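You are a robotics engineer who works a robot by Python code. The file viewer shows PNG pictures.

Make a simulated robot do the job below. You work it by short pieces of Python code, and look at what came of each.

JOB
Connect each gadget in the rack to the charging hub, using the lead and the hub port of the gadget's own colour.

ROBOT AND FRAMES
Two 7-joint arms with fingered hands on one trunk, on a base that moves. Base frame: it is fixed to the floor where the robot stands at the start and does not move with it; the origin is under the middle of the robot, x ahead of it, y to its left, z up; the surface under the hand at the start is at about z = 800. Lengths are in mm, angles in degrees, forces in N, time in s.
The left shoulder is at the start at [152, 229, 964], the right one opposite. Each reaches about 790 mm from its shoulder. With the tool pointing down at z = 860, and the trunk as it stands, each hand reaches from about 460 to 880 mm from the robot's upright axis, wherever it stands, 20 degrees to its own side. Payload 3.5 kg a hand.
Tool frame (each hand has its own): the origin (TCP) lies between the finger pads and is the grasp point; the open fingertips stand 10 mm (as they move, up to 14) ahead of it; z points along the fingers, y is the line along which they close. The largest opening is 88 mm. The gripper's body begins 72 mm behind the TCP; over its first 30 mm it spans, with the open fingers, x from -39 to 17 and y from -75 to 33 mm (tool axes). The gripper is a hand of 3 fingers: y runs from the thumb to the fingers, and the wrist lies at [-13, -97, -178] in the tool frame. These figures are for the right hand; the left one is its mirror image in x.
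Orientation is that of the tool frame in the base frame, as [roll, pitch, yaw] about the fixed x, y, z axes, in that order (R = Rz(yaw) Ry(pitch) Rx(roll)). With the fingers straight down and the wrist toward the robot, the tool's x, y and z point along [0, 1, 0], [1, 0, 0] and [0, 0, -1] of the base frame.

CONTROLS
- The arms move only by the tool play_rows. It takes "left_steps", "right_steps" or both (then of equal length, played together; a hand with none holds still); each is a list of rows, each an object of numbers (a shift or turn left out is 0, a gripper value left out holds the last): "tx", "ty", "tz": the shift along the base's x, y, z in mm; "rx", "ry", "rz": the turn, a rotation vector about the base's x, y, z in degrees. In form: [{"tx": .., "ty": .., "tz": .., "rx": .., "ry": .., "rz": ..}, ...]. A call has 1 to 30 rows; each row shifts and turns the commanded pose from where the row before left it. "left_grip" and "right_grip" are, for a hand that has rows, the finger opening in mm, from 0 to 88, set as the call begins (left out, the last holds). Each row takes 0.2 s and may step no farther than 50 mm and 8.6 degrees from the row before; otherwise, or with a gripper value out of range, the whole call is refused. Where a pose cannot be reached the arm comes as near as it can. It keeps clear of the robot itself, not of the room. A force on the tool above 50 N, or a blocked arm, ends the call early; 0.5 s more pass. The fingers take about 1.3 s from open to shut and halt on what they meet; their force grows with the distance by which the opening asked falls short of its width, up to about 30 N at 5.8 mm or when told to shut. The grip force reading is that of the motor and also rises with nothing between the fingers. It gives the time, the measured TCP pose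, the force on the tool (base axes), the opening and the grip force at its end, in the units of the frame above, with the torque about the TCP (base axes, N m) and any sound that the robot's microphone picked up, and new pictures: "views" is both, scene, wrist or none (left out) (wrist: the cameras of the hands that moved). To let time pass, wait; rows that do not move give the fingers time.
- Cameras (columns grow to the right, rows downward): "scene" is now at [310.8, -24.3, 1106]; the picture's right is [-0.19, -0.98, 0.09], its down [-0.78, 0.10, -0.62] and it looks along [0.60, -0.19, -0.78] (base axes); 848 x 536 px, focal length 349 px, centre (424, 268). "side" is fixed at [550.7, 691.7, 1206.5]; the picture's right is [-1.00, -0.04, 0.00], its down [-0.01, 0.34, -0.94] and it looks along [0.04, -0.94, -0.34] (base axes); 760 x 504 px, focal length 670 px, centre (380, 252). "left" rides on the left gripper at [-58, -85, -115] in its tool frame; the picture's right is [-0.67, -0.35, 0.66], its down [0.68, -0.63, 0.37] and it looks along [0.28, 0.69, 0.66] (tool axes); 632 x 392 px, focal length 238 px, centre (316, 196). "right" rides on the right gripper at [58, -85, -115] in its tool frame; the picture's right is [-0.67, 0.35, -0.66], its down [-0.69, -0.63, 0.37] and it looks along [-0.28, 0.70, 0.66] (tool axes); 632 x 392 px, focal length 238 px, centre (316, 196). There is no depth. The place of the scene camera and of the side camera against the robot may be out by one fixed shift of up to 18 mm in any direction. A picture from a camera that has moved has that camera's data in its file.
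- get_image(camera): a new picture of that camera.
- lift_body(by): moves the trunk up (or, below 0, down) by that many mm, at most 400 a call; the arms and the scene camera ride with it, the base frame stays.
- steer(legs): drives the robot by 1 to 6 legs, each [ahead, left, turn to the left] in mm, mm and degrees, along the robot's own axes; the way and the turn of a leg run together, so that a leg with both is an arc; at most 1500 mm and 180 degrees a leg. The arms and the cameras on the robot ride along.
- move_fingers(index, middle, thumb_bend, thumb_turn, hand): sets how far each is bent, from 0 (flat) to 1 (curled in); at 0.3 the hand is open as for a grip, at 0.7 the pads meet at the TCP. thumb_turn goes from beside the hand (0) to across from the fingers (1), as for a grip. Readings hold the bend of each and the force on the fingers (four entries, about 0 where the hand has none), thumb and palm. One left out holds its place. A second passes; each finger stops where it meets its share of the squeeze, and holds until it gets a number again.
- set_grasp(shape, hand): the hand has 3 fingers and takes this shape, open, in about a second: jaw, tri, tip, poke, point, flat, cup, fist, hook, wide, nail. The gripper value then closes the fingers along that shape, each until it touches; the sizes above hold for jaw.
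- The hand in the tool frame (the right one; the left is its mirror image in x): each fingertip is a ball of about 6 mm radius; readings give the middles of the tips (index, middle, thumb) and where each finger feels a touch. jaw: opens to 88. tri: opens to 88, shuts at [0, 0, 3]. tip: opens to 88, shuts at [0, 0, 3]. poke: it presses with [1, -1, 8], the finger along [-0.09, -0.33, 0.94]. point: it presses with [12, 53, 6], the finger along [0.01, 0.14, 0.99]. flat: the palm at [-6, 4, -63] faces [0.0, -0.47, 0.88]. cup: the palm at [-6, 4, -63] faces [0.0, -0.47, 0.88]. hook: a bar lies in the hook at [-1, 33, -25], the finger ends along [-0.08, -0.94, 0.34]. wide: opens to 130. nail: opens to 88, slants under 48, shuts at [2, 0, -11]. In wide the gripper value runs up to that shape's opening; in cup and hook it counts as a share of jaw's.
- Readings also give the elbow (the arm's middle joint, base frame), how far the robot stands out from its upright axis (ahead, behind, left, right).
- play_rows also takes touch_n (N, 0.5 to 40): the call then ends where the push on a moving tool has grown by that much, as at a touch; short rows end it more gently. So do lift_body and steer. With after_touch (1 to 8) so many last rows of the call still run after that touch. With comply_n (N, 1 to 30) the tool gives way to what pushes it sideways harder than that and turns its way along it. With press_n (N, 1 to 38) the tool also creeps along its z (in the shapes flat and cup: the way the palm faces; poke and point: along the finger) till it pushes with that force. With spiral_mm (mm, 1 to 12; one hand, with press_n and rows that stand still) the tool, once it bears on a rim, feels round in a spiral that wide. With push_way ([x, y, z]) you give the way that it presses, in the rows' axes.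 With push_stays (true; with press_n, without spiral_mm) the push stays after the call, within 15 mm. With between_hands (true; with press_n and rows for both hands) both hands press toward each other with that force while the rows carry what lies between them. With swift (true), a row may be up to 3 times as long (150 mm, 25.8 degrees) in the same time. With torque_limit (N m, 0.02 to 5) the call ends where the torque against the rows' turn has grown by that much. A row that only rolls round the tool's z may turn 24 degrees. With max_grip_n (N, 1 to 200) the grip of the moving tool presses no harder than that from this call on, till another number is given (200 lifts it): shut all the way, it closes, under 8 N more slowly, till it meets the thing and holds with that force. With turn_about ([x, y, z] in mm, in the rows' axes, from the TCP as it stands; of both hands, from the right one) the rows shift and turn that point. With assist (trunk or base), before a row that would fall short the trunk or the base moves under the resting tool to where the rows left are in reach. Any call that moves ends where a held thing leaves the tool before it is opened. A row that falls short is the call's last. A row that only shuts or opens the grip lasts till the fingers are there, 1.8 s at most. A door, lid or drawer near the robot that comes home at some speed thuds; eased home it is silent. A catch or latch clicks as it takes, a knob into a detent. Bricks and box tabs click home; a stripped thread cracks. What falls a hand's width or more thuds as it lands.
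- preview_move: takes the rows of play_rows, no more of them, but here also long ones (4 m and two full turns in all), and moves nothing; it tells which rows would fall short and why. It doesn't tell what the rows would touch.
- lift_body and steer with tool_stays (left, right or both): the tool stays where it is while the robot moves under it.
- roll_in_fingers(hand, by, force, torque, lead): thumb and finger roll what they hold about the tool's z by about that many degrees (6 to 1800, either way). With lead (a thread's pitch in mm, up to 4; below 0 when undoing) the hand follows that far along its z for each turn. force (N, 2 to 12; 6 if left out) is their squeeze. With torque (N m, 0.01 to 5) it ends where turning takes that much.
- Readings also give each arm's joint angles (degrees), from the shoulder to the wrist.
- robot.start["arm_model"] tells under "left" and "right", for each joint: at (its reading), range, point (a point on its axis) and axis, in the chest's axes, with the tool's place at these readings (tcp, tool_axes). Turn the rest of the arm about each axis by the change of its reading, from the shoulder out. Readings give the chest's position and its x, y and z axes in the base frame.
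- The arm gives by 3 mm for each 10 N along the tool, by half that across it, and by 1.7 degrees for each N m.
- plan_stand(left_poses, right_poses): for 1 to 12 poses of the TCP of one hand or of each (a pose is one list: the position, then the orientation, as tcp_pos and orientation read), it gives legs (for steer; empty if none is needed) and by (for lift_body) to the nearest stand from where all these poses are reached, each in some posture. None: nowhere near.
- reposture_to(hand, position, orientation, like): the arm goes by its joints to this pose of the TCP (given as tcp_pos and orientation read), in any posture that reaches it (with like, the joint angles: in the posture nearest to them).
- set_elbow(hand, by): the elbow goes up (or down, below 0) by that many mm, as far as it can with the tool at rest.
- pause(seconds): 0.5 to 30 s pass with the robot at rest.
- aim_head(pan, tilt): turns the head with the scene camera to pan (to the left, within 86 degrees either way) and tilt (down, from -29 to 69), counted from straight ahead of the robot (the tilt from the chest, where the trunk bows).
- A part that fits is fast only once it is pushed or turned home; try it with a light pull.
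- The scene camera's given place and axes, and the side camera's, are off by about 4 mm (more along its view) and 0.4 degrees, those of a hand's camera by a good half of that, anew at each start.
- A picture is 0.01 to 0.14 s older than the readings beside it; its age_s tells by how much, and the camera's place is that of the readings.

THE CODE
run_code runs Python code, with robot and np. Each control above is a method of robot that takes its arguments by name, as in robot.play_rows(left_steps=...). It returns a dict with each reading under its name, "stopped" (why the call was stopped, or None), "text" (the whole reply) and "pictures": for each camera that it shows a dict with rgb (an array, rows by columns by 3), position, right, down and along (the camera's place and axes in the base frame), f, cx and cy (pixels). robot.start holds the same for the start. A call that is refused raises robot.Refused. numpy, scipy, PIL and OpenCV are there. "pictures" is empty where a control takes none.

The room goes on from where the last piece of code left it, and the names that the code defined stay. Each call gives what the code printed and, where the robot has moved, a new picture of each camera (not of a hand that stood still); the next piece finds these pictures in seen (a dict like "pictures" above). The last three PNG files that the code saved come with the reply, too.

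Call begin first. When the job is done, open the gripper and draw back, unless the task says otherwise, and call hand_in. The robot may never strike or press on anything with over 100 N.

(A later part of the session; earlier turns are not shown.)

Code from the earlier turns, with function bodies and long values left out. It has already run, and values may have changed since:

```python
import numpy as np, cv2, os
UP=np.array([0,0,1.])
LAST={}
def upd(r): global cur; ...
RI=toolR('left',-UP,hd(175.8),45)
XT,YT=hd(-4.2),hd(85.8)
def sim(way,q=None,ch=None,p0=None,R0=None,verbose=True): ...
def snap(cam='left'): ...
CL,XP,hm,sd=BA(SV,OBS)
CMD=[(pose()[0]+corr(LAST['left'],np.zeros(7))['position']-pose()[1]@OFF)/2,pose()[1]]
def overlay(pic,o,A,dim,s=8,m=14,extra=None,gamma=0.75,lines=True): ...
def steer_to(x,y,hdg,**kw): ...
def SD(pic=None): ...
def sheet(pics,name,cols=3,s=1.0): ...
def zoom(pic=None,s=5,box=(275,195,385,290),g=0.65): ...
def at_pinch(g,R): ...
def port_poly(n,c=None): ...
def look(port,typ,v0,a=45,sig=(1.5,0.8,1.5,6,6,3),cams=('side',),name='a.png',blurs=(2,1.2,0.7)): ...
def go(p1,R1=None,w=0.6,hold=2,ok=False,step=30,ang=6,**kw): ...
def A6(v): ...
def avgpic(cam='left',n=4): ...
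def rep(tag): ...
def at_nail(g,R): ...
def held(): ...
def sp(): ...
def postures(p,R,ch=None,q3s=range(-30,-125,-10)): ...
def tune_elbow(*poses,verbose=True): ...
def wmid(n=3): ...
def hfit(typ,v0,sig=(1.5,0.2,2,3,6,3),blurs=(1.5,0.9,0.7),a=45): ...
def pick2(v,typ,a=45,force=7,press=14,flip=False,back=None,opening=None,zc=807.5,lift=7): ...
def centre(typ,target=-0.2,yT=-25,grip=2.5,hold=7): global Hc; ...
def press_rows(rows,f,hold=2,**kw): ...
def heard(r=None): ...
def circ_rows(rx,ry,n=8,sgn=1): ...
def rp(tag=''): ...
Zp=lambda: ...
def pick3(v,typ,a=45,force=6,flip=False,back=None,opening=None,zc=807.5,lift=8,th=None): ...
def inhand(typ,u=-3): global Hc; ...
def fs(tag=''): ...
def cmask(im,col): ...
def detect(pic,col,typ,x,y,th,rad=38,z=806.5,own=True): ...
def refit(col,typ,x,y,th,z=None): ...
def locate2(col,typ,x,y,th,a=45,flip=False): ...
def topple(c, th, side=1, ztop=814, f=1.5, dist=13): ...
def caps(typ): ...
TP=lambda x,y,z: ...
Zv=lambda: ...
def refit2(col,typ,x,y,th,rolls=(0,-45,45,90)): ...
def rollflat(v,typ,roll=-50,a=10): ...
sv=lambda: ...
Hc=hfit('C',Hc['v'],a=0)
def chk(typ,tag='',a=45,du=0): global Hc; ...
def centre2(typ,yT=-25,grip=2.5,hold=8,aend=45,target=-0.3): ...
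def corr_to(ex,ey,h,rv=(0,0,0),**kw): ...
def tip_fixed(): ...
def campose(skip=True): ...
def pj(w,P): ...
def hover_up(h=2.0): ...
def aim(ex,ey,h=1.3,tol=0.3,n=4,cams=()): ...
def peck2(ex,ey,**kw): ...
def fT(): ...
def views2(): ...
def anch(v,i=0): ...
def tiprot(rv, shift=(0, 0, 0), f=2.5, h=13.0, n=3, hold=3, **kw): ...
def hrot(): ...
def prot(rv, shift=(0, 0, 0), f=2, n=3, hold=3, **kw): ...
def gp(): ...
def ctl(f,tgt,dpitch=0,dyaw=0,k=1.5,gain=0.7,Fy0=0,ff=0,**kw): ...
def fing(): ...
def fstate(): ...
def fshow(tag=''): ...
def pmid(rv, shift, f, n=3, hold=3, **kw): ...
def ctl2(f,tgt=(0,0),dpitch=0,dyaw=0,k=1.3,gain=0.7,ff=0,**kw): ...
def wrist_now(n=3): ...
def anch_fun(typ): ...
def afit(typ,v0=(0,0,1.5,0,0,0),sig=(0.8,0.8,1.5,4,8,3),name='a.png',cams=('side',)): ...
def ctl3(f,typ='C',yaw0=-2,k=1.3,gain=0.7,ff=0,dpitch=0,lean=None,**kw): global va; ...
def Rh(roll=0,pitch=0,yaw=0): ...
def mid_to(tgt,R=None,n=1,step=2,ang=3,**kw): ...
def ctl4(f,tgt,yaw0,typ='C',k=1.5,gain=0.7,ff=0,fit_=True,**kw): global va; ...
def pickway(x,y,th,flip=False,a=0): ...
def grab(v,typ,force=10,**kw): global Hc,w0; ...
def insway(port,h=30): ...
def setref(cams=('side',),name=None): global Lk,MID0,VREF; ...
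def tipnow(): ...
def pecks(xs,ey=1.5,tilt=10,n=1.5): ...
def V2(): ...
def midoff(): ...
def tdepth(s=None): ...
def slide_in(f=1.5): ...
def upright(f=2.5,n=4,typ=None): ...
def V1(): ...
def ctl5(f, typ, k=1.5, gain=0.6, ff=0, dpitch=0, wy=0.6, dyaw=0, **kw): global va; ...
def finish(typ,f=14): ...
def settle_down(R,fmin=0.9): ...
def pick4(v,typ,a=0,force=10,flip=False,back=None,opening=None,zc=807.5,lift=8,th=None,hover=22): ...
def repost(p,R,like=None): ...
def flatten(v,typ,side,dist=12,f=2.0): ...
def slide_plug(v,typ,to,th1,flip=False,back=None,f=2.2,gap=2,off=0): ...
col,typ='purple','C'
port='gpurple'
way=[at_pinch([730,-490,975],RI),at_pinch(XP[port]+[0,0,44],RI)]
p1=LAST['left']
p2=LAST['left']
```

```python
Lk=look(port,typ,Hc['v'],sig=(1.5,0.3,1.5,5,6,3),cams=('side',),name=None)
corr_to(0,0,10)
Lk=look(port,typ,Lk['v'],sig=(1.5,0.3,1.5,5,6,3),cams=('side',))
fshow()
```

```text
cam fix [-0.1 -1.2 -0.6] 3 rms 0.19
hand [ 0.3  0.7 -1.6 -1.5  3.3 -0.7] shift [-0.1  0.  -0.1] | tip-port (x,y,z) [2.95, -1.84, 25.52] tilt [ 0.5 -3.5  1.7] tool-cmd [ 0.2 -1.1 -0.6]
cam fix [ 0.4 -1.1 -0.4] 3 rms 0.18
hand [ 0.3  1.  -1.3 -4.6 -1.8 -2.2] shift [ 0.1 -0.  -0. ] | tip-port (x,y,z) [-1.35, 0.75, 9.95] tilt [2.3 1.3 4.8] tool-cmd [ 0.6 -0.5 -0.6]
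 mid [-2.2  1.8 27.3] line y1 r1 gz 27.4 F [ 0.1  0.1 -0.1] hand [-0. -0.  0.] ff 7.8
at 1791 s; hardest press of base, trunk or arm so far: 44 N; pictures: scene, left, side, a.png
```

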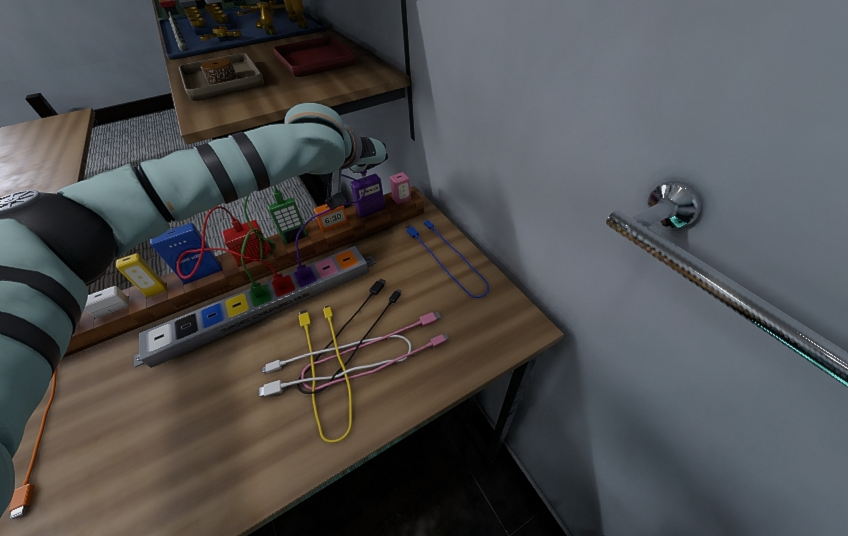

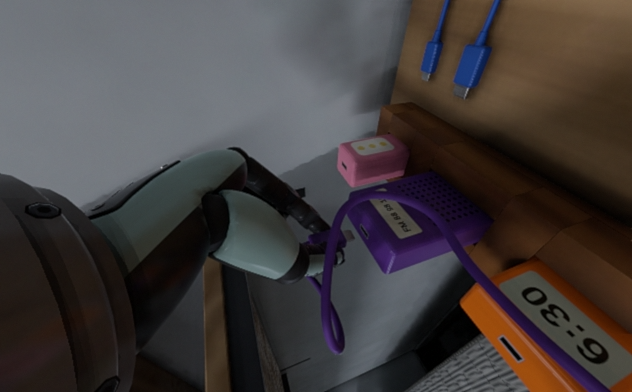

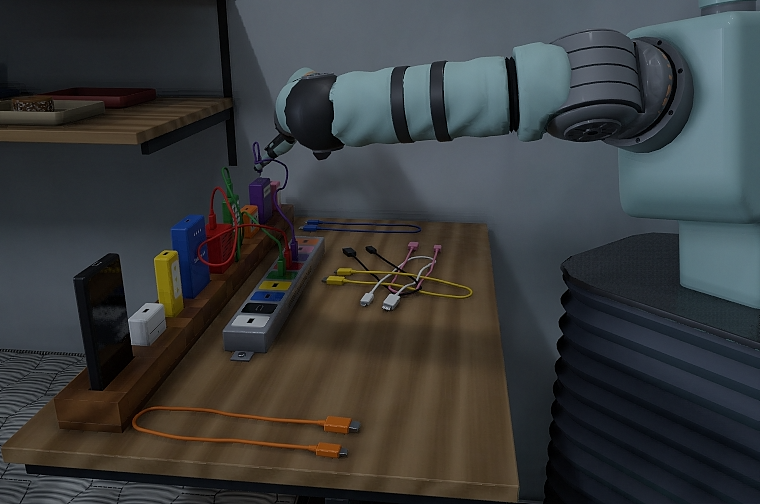

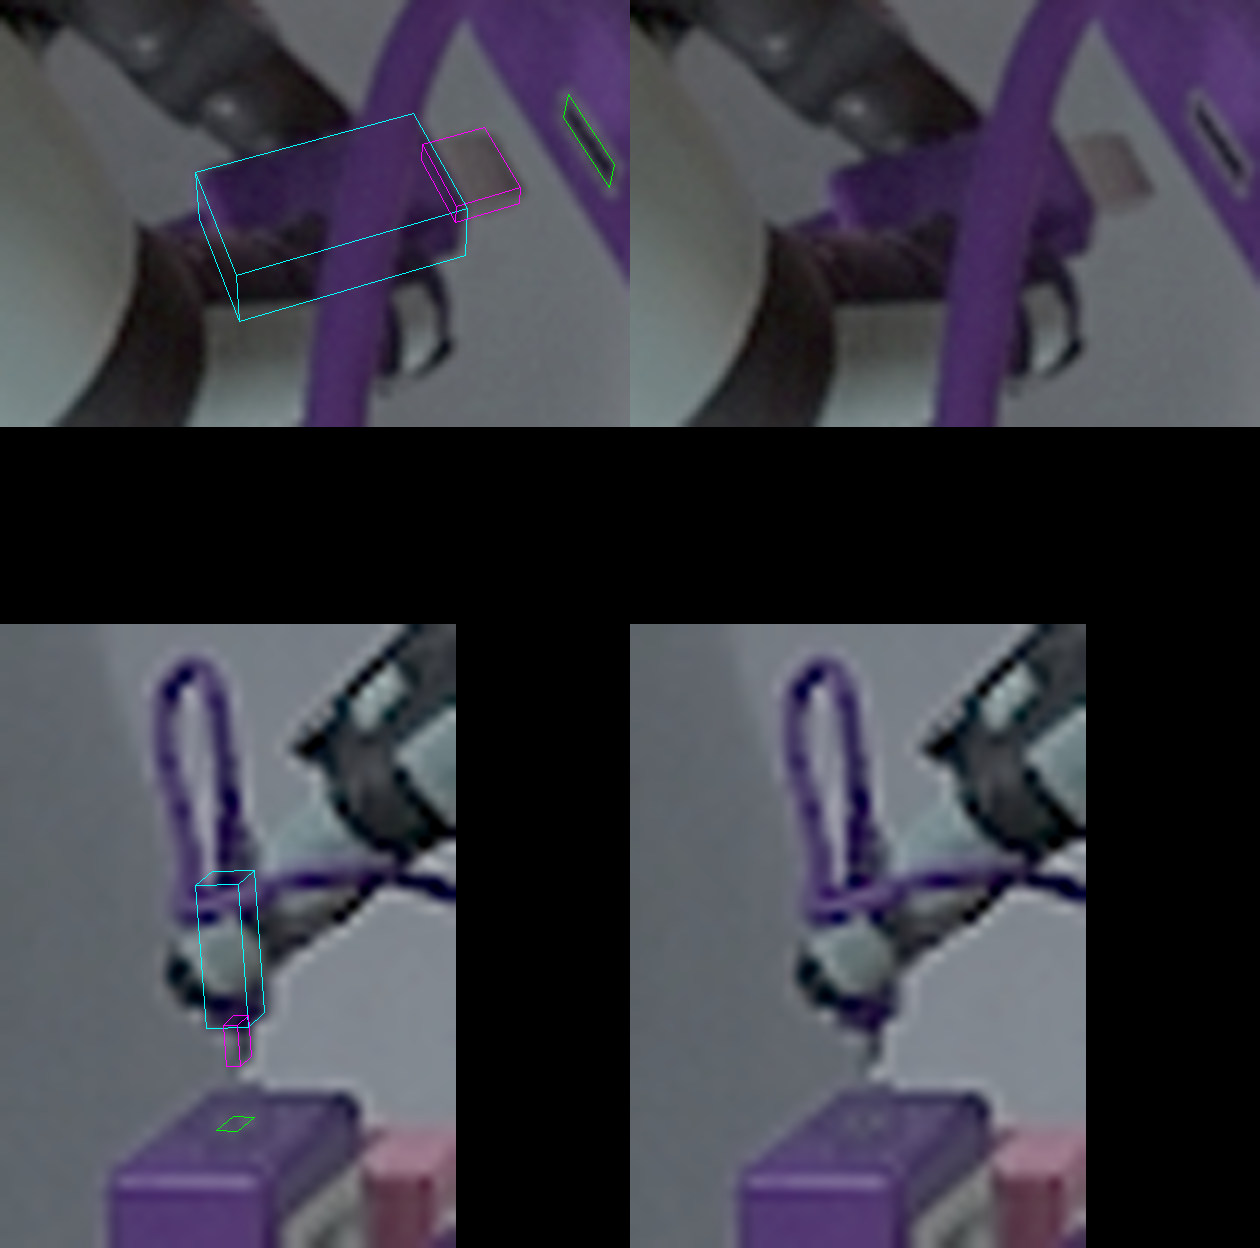

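```python
corr_to(0,0,8);setref()
corr_to(0,1.5,4,rv=XT*8);ims=[]
ok=pecks([0.4,1.0,-0.2,1.6]);print(ok)
sheet(ims,'a.png',3)
```

```text
ref e [-0.88, 1.05, 8.18] tilt [3.7 2.5 8. ] hand [ 0.1  0.5 -0.7 -7.8 -3.  -3.5]
peck 0.4 air [0.6 1.6 1.6] down [1.  0.6 0.7] corner 0.0 F [0.1 0.1 0.9]
peck 1.0 air [0.5 0.8 1.8] down [0.6 1.4 0.1] corner -0.6 F [-0.1  0.2  0. ]
peck -0.2 air [-0.9  0.3  3. ] down [-0.7 -0.4 -0.2] corner -1.0 F [0.3 0.6 0.1]
peck 1.6 air [1.5 1.3 1.4] down [ 0.8  1.9 -0.7] corner -1.4 F [-0.3  0.   0.8]
True
at 1815 s; hardest press of base, trunk or arm so far: 44 N; pictures: scene, left, side, a.png
```

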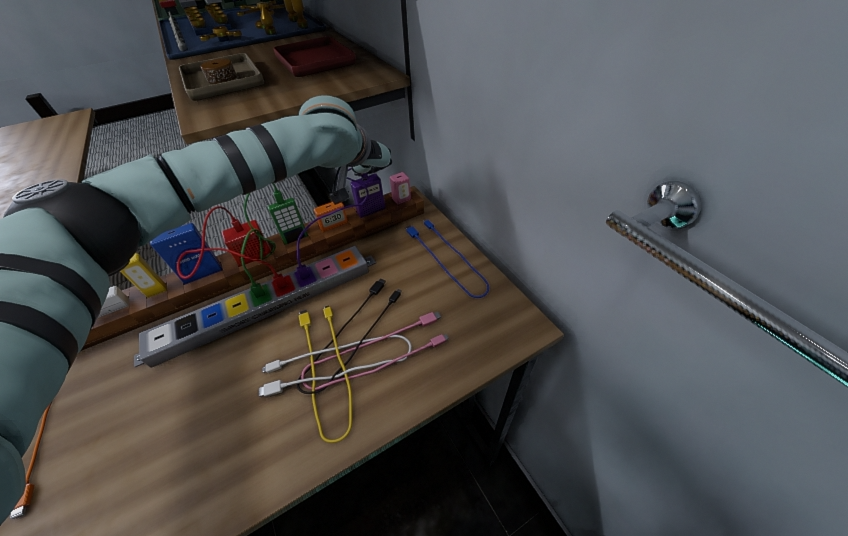

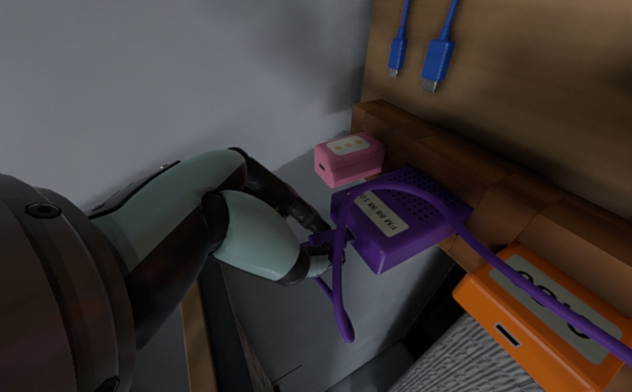

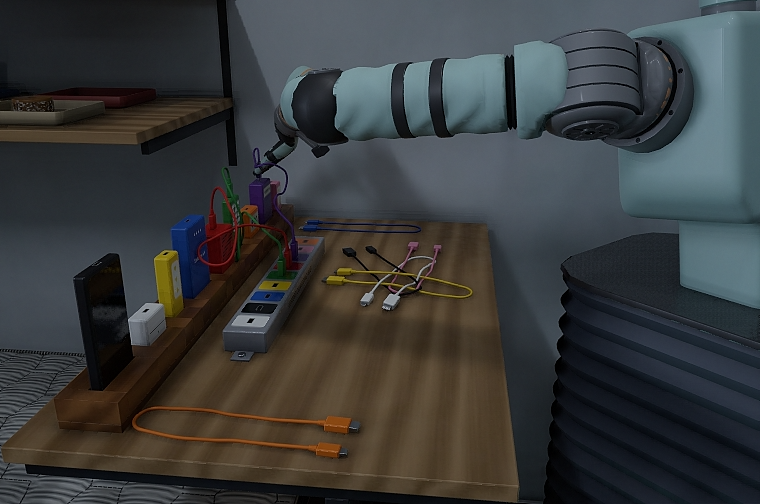

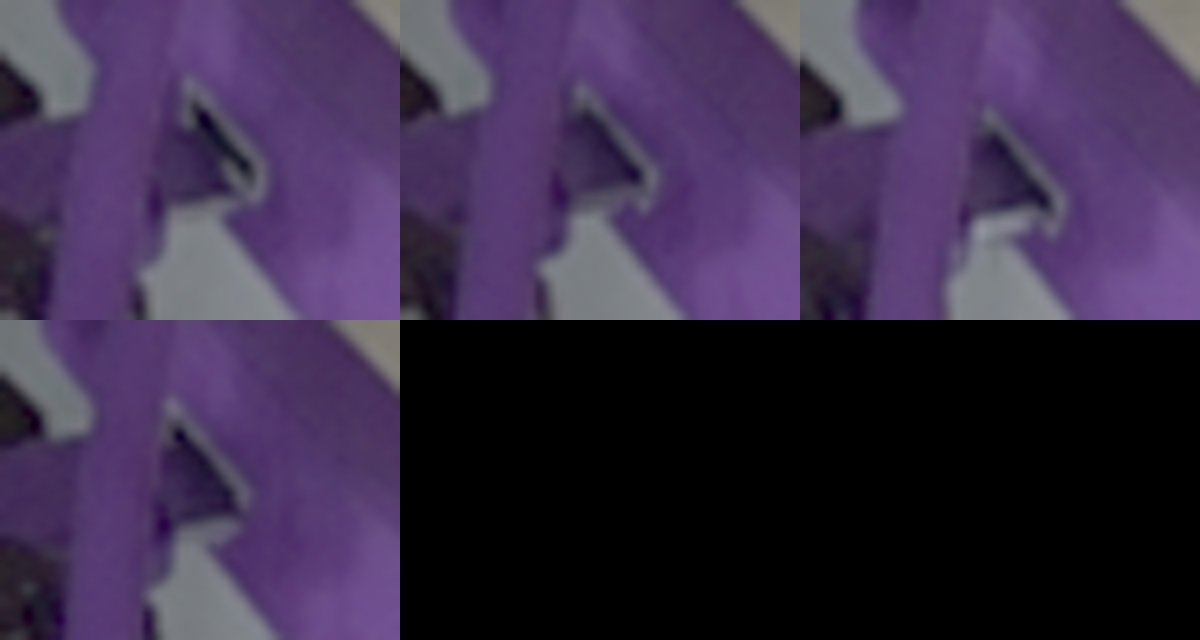

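```python
MO=midoff();print(MO)
ims=[]
pmid([0,0,0],[0,0,0],1.5,n=1,hold=5);e=tipnow();print(e.round(1),Lk['ang'].round(1));fshow();ims+=V2()
ims.append(zoom(SD(avgpic('side',3)),10,(243,150,283,190),0.6))
sheet(ims,'a.png',2)
```

```text
[-1.7  1.7 17.4]
[ 0.6  1.7 -0.9] [11.5  1.7  7.6]
 mid [ 0.5 -0.7 16.7] line y-2 r10 gz 16.1 F [0.1 0.1 1.6] hand [ 8.  0. -0.] ff 8.5
at 1817 s; hardest press of base, trunk or arm so far: 44 N; pictures: scene, side, a.png
```

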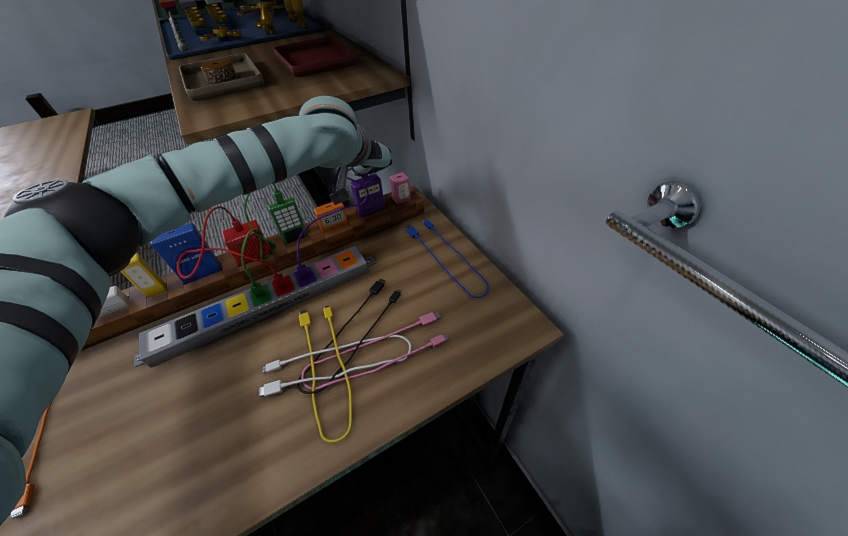

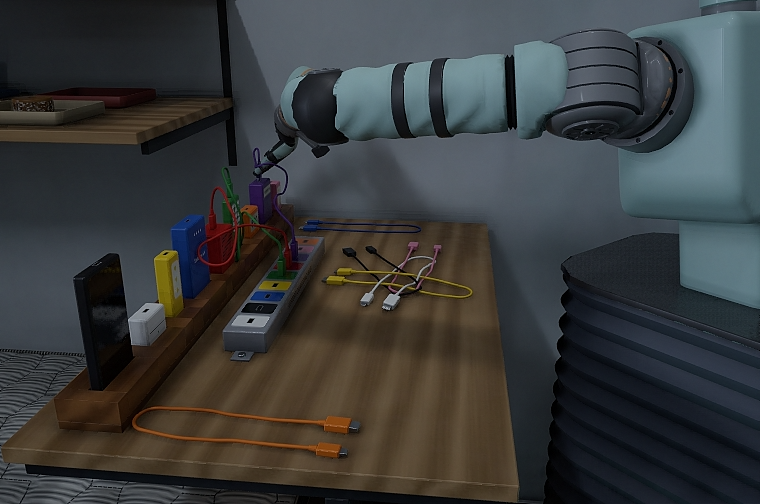

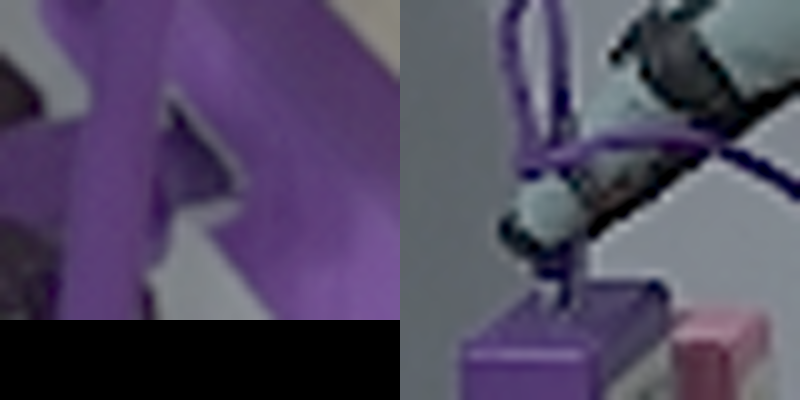

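```python
ims=[];slide_in();MO=np.array([0.0,0.8,17.4]);upright()
va=afit(typ,v0=(0,0,2,0,0,0))
sheet(ims,'b.png',4)
```

```text
slide e [ 1.1  2.2 -0.2] F [-0.2  0.3  1.3]
slide e [ 1.   0.3 -0.9] F [0.1 0.9 0.7]
up depth 0.9 mid [ 0.4 -0.2 16.5] line y2 r6 gz 16.0 F [0.2 0.6 2.6] hand [4. 0. 3.] ff 8.1  
up depth 0.8 mid [-0.2 -0.  16.6] line y-0 r2 gz 16.2 F [-0.1  0.6  2.9] hand [-0.  0. -0.] ff 8.3  
up depth 1.0 mid [ 0.8  0.6 16.4] line y-3 r-0 gz 16.1 F [-0.6  0.4  2. ] hand [-2.  0. -3.] ff 8.3  
up depth 0.7 mid [-0.4  1.9 16.7] line y-0 r-2 gz 16.4 F [-0.1  0.4  2.8] hand [-3.  0. -0.] ff 8.5  
afit port [0.4 0.9] depth 0.2 tilt [3.1 2.6 6. ] sd [0.3 0.3 0.1 1.  1.  1.3]
at 1824 s; hardest press of base, trunk or arm so far: 44 N; pictures: scene, left, side, a.png, b.png
```

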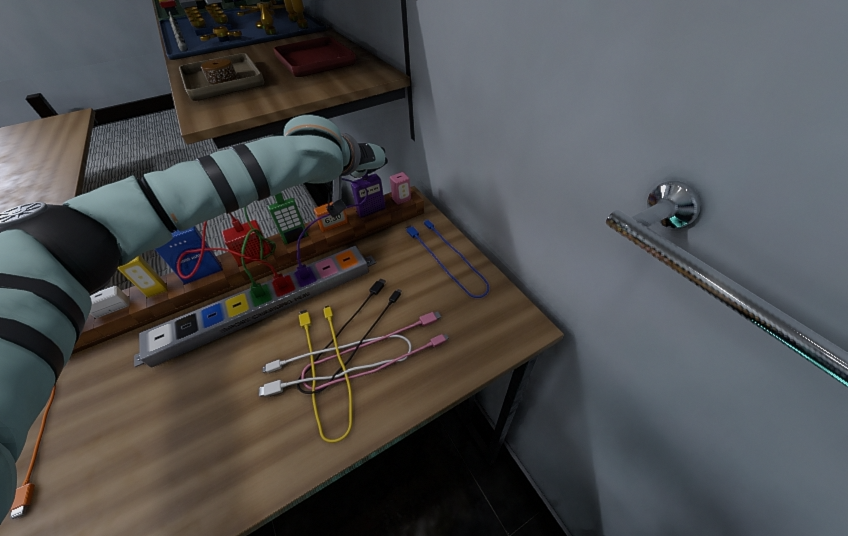

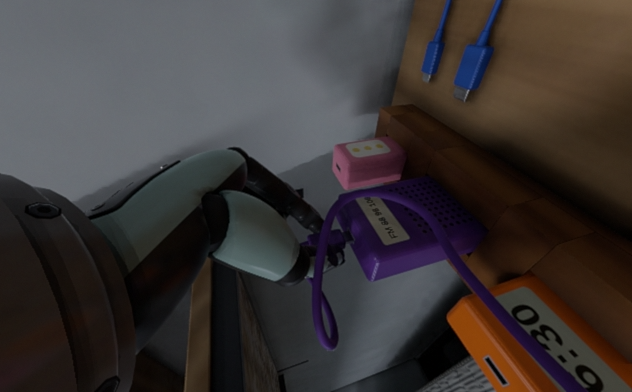

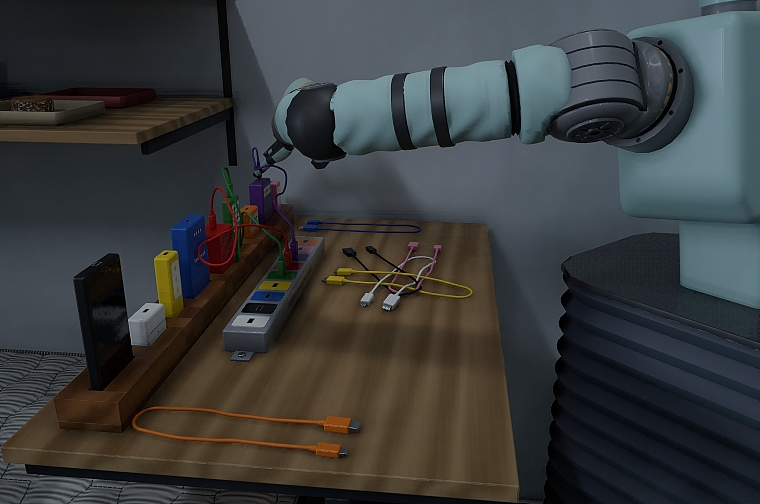

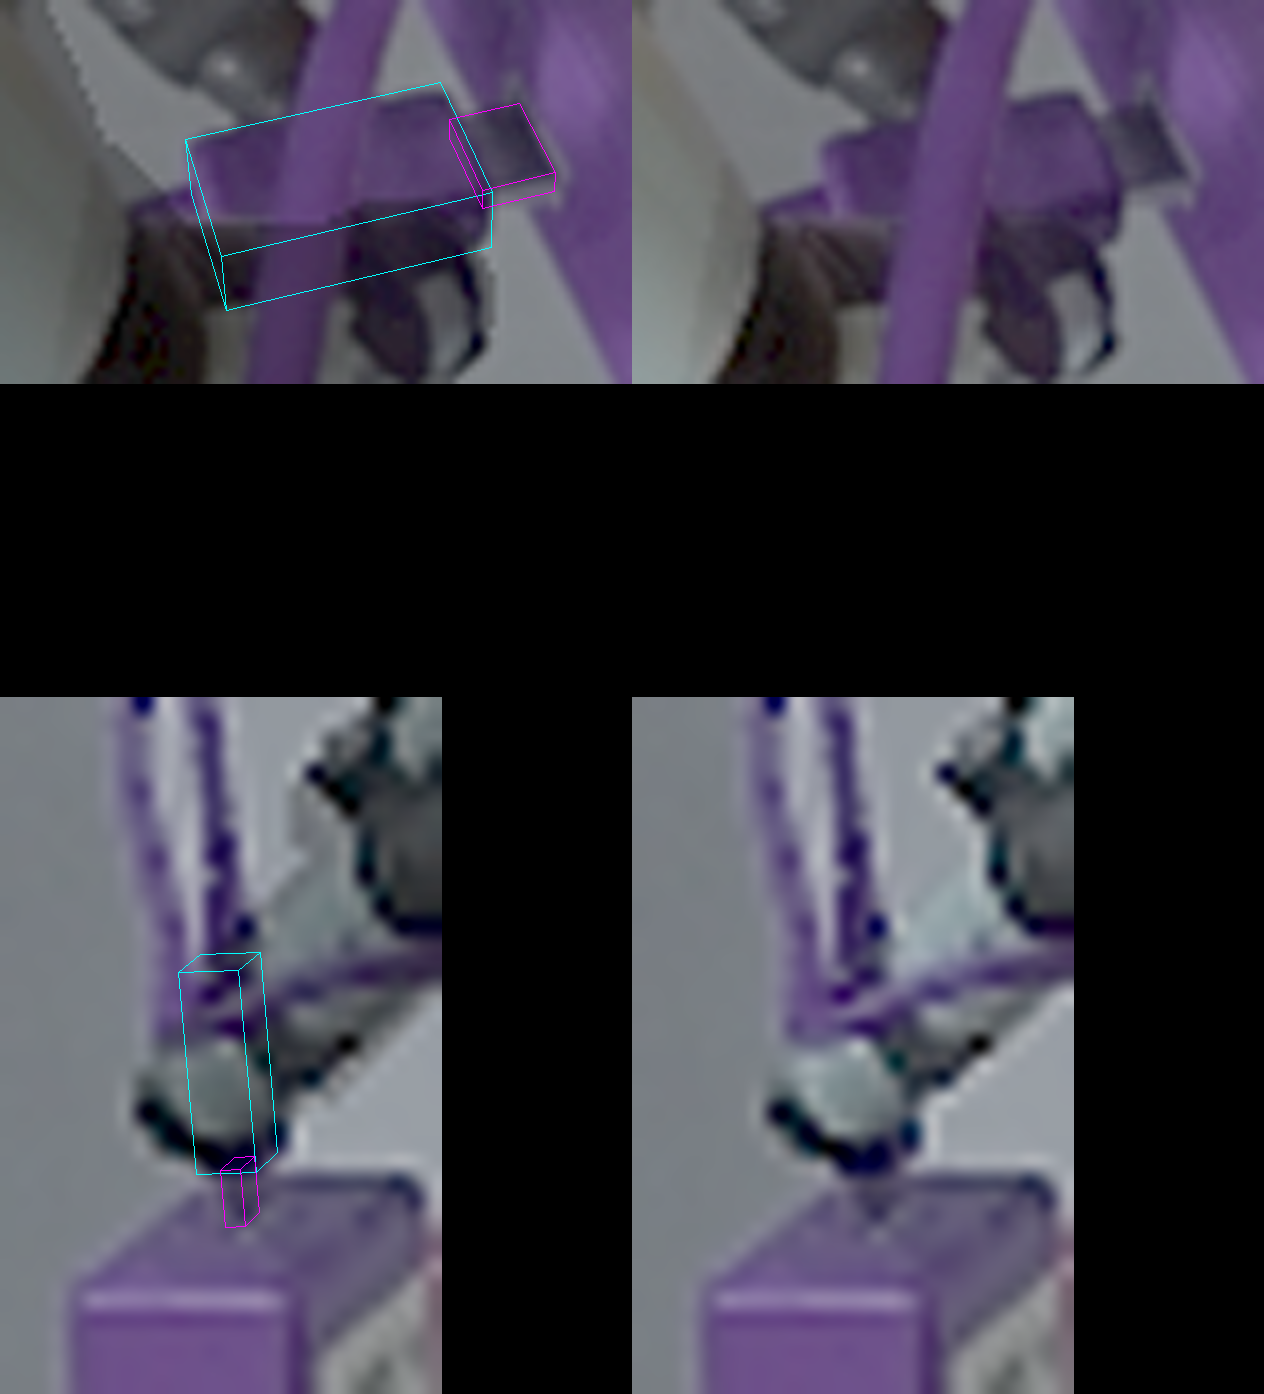

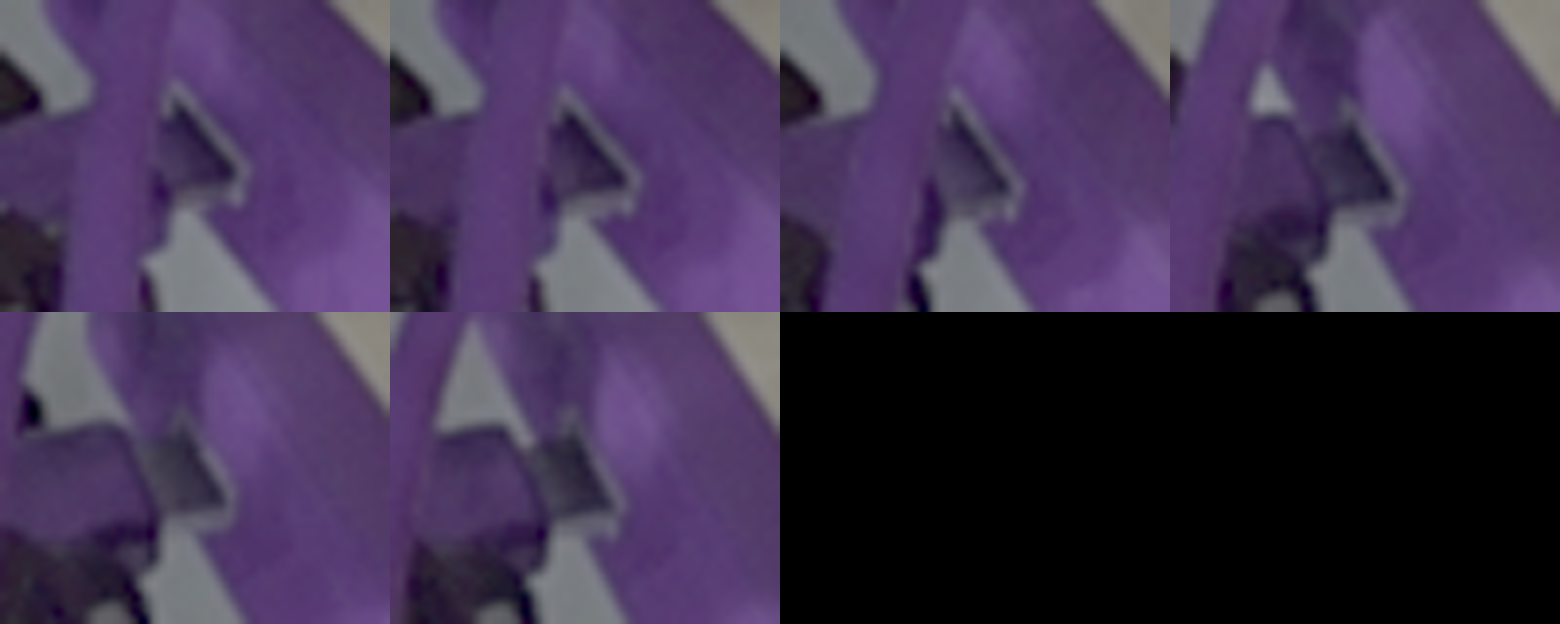

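```python
ims=[]
for i in range(4):
    ctl5(2.5,typ)
    if va[2]>1.5: break
sheet(ims,'b.png',4)
```

```text
f2.5 mid [-0.3  0.7 16.6] line y-3 r-2 gz 16.3 F [-0.1  0.9  1.9] hand [-3.  0. -3.] ff 8.2  
afit port [0.3 0.4] depth 0.2 tilt [4.1 1.5 8.3] sd [0.3 0.3 0.2 1.  1.1 1.1]
f2.5 mid [-0.9  1.7 15.2] line y-2 r0 gz 16.2 F [-0.1 -0.8  2.8] hand [-3.  0. -6.] ff 8.7  
afit port [0.3 0.3] depth 0.3 tilt [1.4 0.8 5.8] sd [0.3 0.3 0.2 1.3 1.3 1.1]
f2.5 mid [-1.1  1.8 15.3] line y-5 r-1 gz 16.3 F [0.  0.6 2.2] hand [-4.  0. -9.] ff 8.4  
afit port [ 0.6 -0.2] depth 0.3 tilt [-0.4 -0.2  5.4] sd [0.3 0.3 0.2 1.3 1.2 1.3]
f2.5 mid [-0.5  2.6 15.3] line y-10 r0 gz 15.8 F [-0.1 -0.   1.8] hand [ -3.   1. -12.] ff 8.5  
afit port [-0.5  0.9] depth 0.5 tilt [-3.3 -3.5  7.9] sd [0.3 0.3 0.2 1.4 0.9 1.4]
at 1830 s; hardest press of base, trunk or arm so far: 44 N; pictures: scene, left, side, b.png
```

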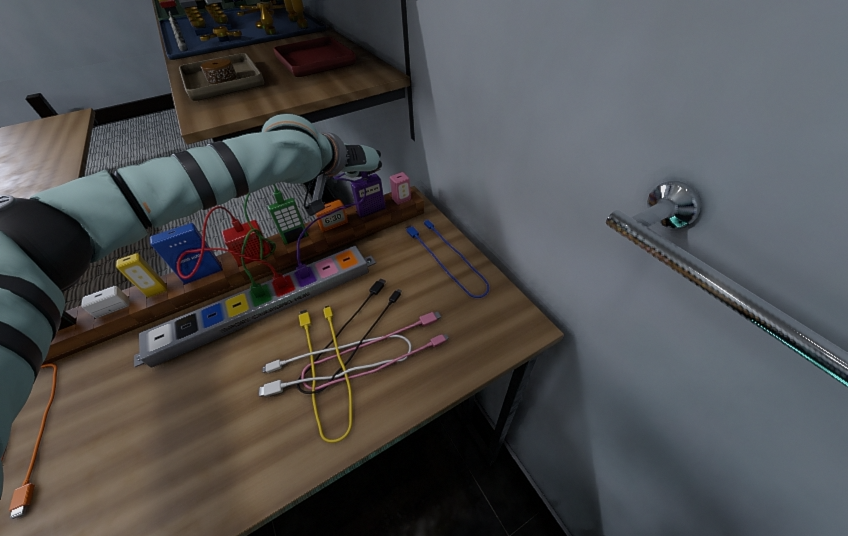

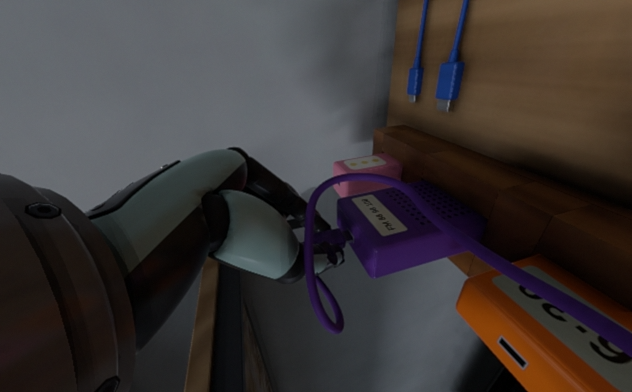

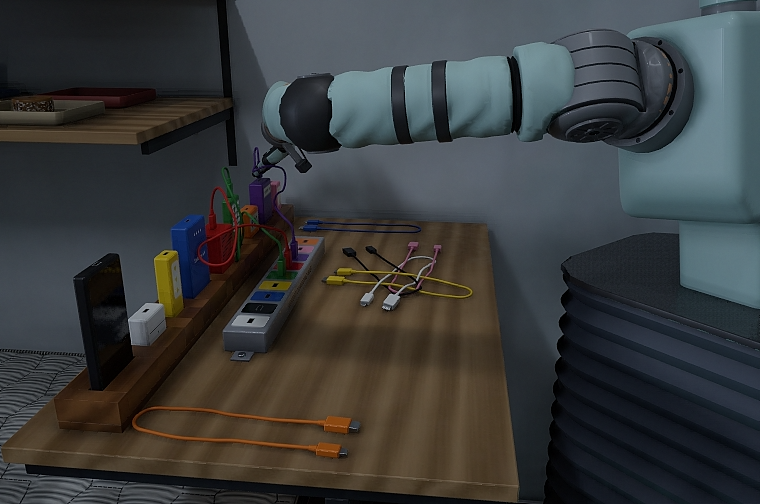

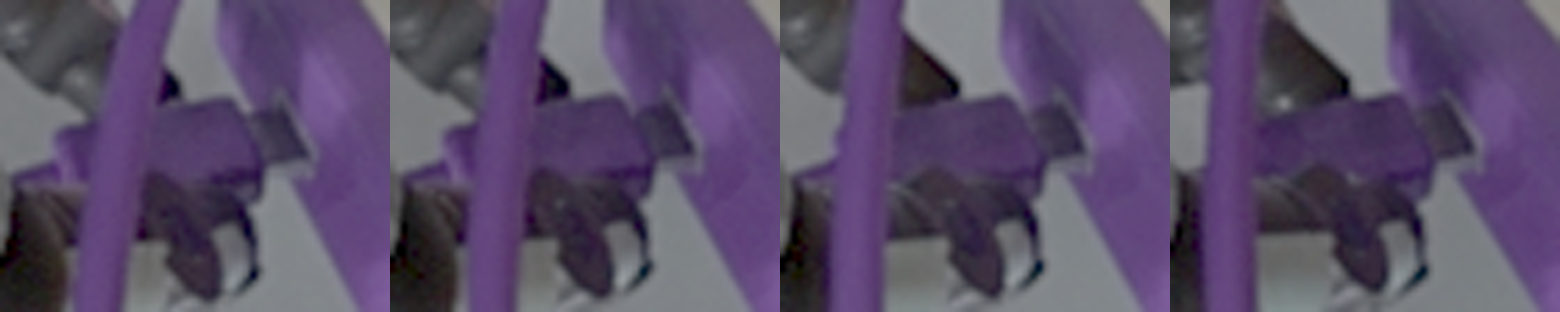

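```python
va=afit(typ,v0=(0,0,1,0,0,0),sig=(0.8,0.8,1.5,4,8,3))
w,k=wrist_now(4);fun=anch_fun(typ);L=[]
for vv in (va,[0,0,0.5,0,0,0],[0,0,1.7,0,0,0]):
    L.append(overlay(w,*fun(np.array(vv,float)),s=12,m=6,gamma=0.45,extra=[port_poly(port)]))
L.append(overlay(w,*fun(va),s=12,m=6,gamma=0.45,lines=False))
sheet(L,'b.png',2);print(cur['left_fingertips'])
```

```text
afit port [-0.4  0.8] depth 0.5 tilt [-3.4 -3.6  5.6] sd [0.3 0.3 0.2 1.3 0.9 1.2]
[[-0.5, 9.7, 4.1], [7.1, -2.1, -49.5], [0.0, -11.0, 2.8]]
at 1830 s; hardest press of base, trunk or arm so far: 44 N; pictures: a.png, b.png
```

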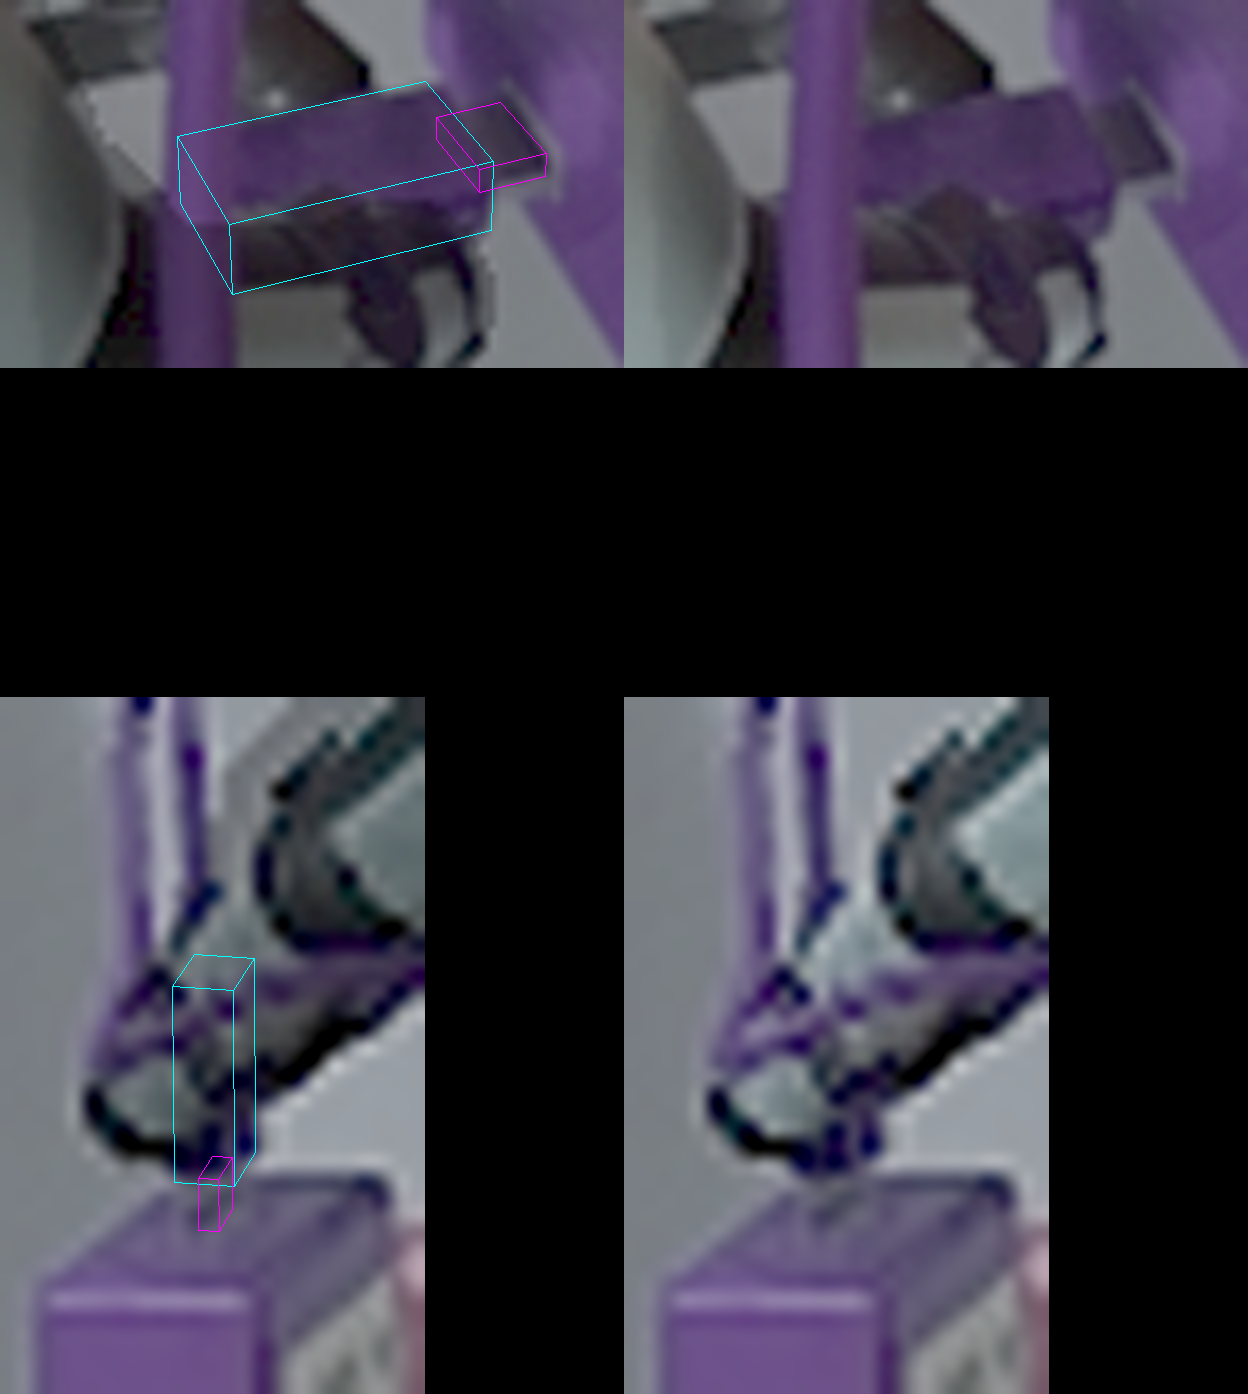

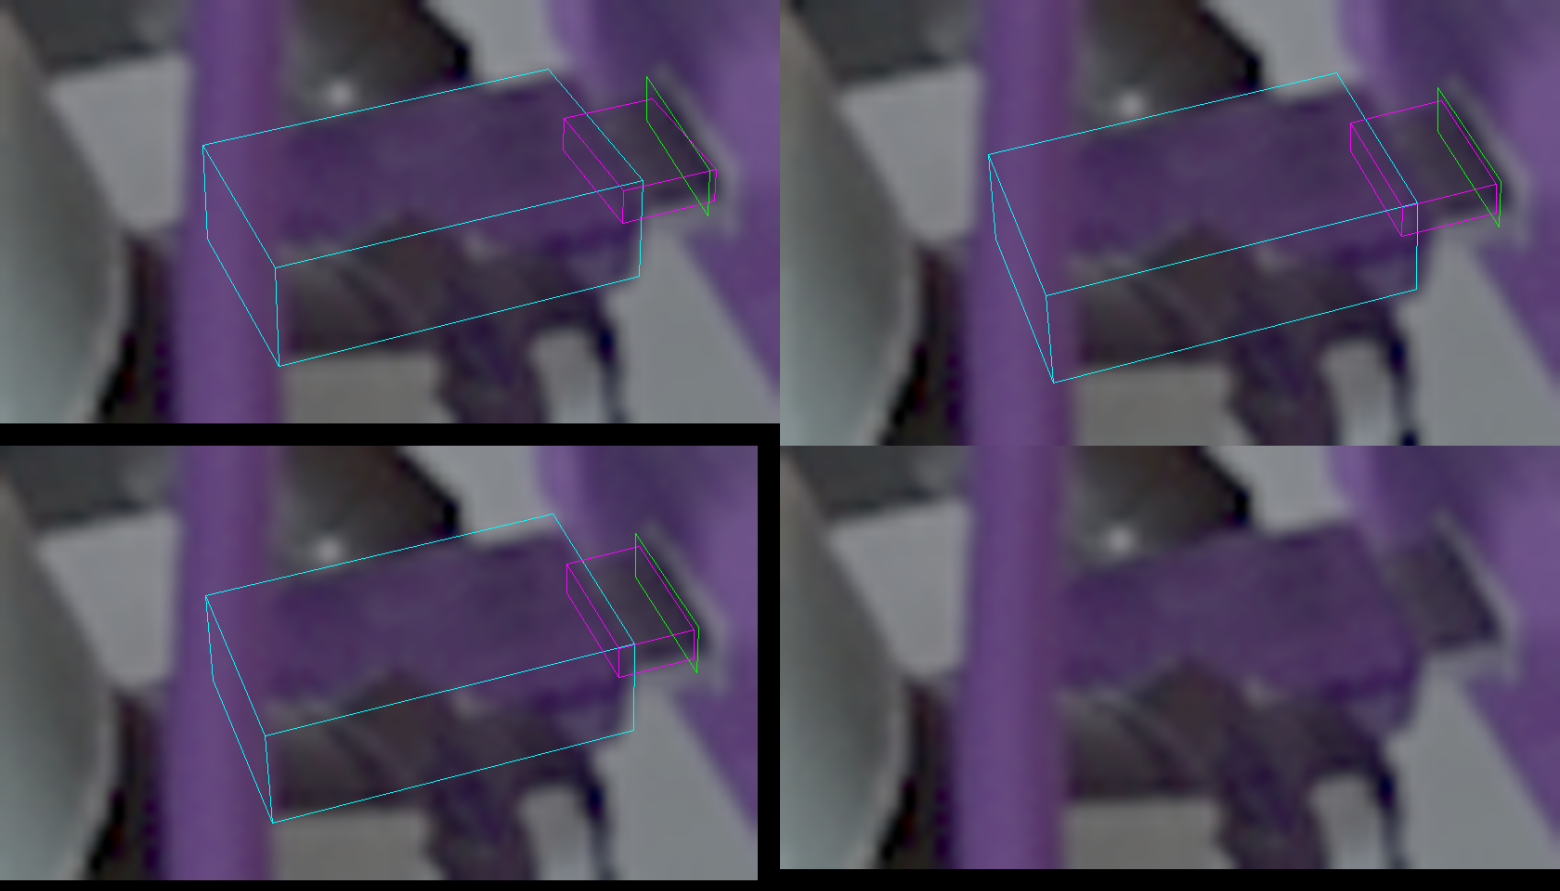

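```python
ims=[]
def ctl6(f,tgt,yaw0,dpitch=0,k=1.5,gain=0.7,ff=0,fit_=True,**kw):
    global va
    s=fstate();F=fT();d=np.clip(gain*(np.array(tgt)-s['mid'][:2]),-1.2,1.2)
    roll=float(np.clip(k*(F[1]-d[1]*0.9),-3.5,3.5))+ff;dyaw=float(np.clip(0.6*(yaw0-s['yaw']),-3,3))
    pmid(XT*roll+YT*dpitch+UP*dyaw,XT*d[0]+YT*d[1],f,**kw);hd_=bool(heard());s=fshow('f%.1f'%f)
    if fit_: va=afit(typ,v0=np.r_[va[:2]*0.5,va[2],va[3:]*0.5],name=None)
    ims.extend(V1());return hd_
ctl6(2.5,(-0.5,1.4),-2)
for i in range(3): ctl6(3,(-0.5,1.4),-2,dpitch=4)
sheet(ims,'b.png',4)
```

```text
f2.5 mid [-0.3  0.9 15.5] line y-10 r5 gz 15.5 F [ 0.4 -0.4  2.7] hand [-2.  1. -9.] ff 8.3  
afit port [ 0.6 -0. ] depth 0.1 tilt [-1.4 -5.6 -0.1] sd [0.3 0.3 0.2 1.1 1.  1.2]
f3.0 mid [ 0.4  1.3 15.3] line y-7 r3 gz 15.3 F [ 0.2 -0.4  2.9] hand [-4.  4. -6.] ff 8.4  
afit port [0.3 0.6] depth 0.0 tilt [ 0.8 -0.1  0.7] sd [0.2 0.3 0.2 1.4 1.5 1.3]
f3.0 mid [-0.2  2.3 15. ] line y-1 r-2 gz 15.8 F [0.4 0.  3.3] hand [-5.  8. -3.] ff 9.0  
afit port [-0.3  1.1] depth 0.6 tilt [6.3 7.4 2.2] sd [0.3 0.3 0.2 1.3 1.3 1.4]
f3.0 mid [-1.1  1.3 15. ] line y-2 r-1 gz 15.7 F [1.1 0.1 3.8] hand [-4. 12. -3.] ff 8.6  
afit port [-1.4  1.1] depth 0.0 tilt [4.9 6.6 1.6] sd [0.3 0.4 0.2 1.3 1.3 1.6]
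at 1836 s; hardest press of base, trunk or arm so far: 44 N; pictures: scene, left, side, b.png
```

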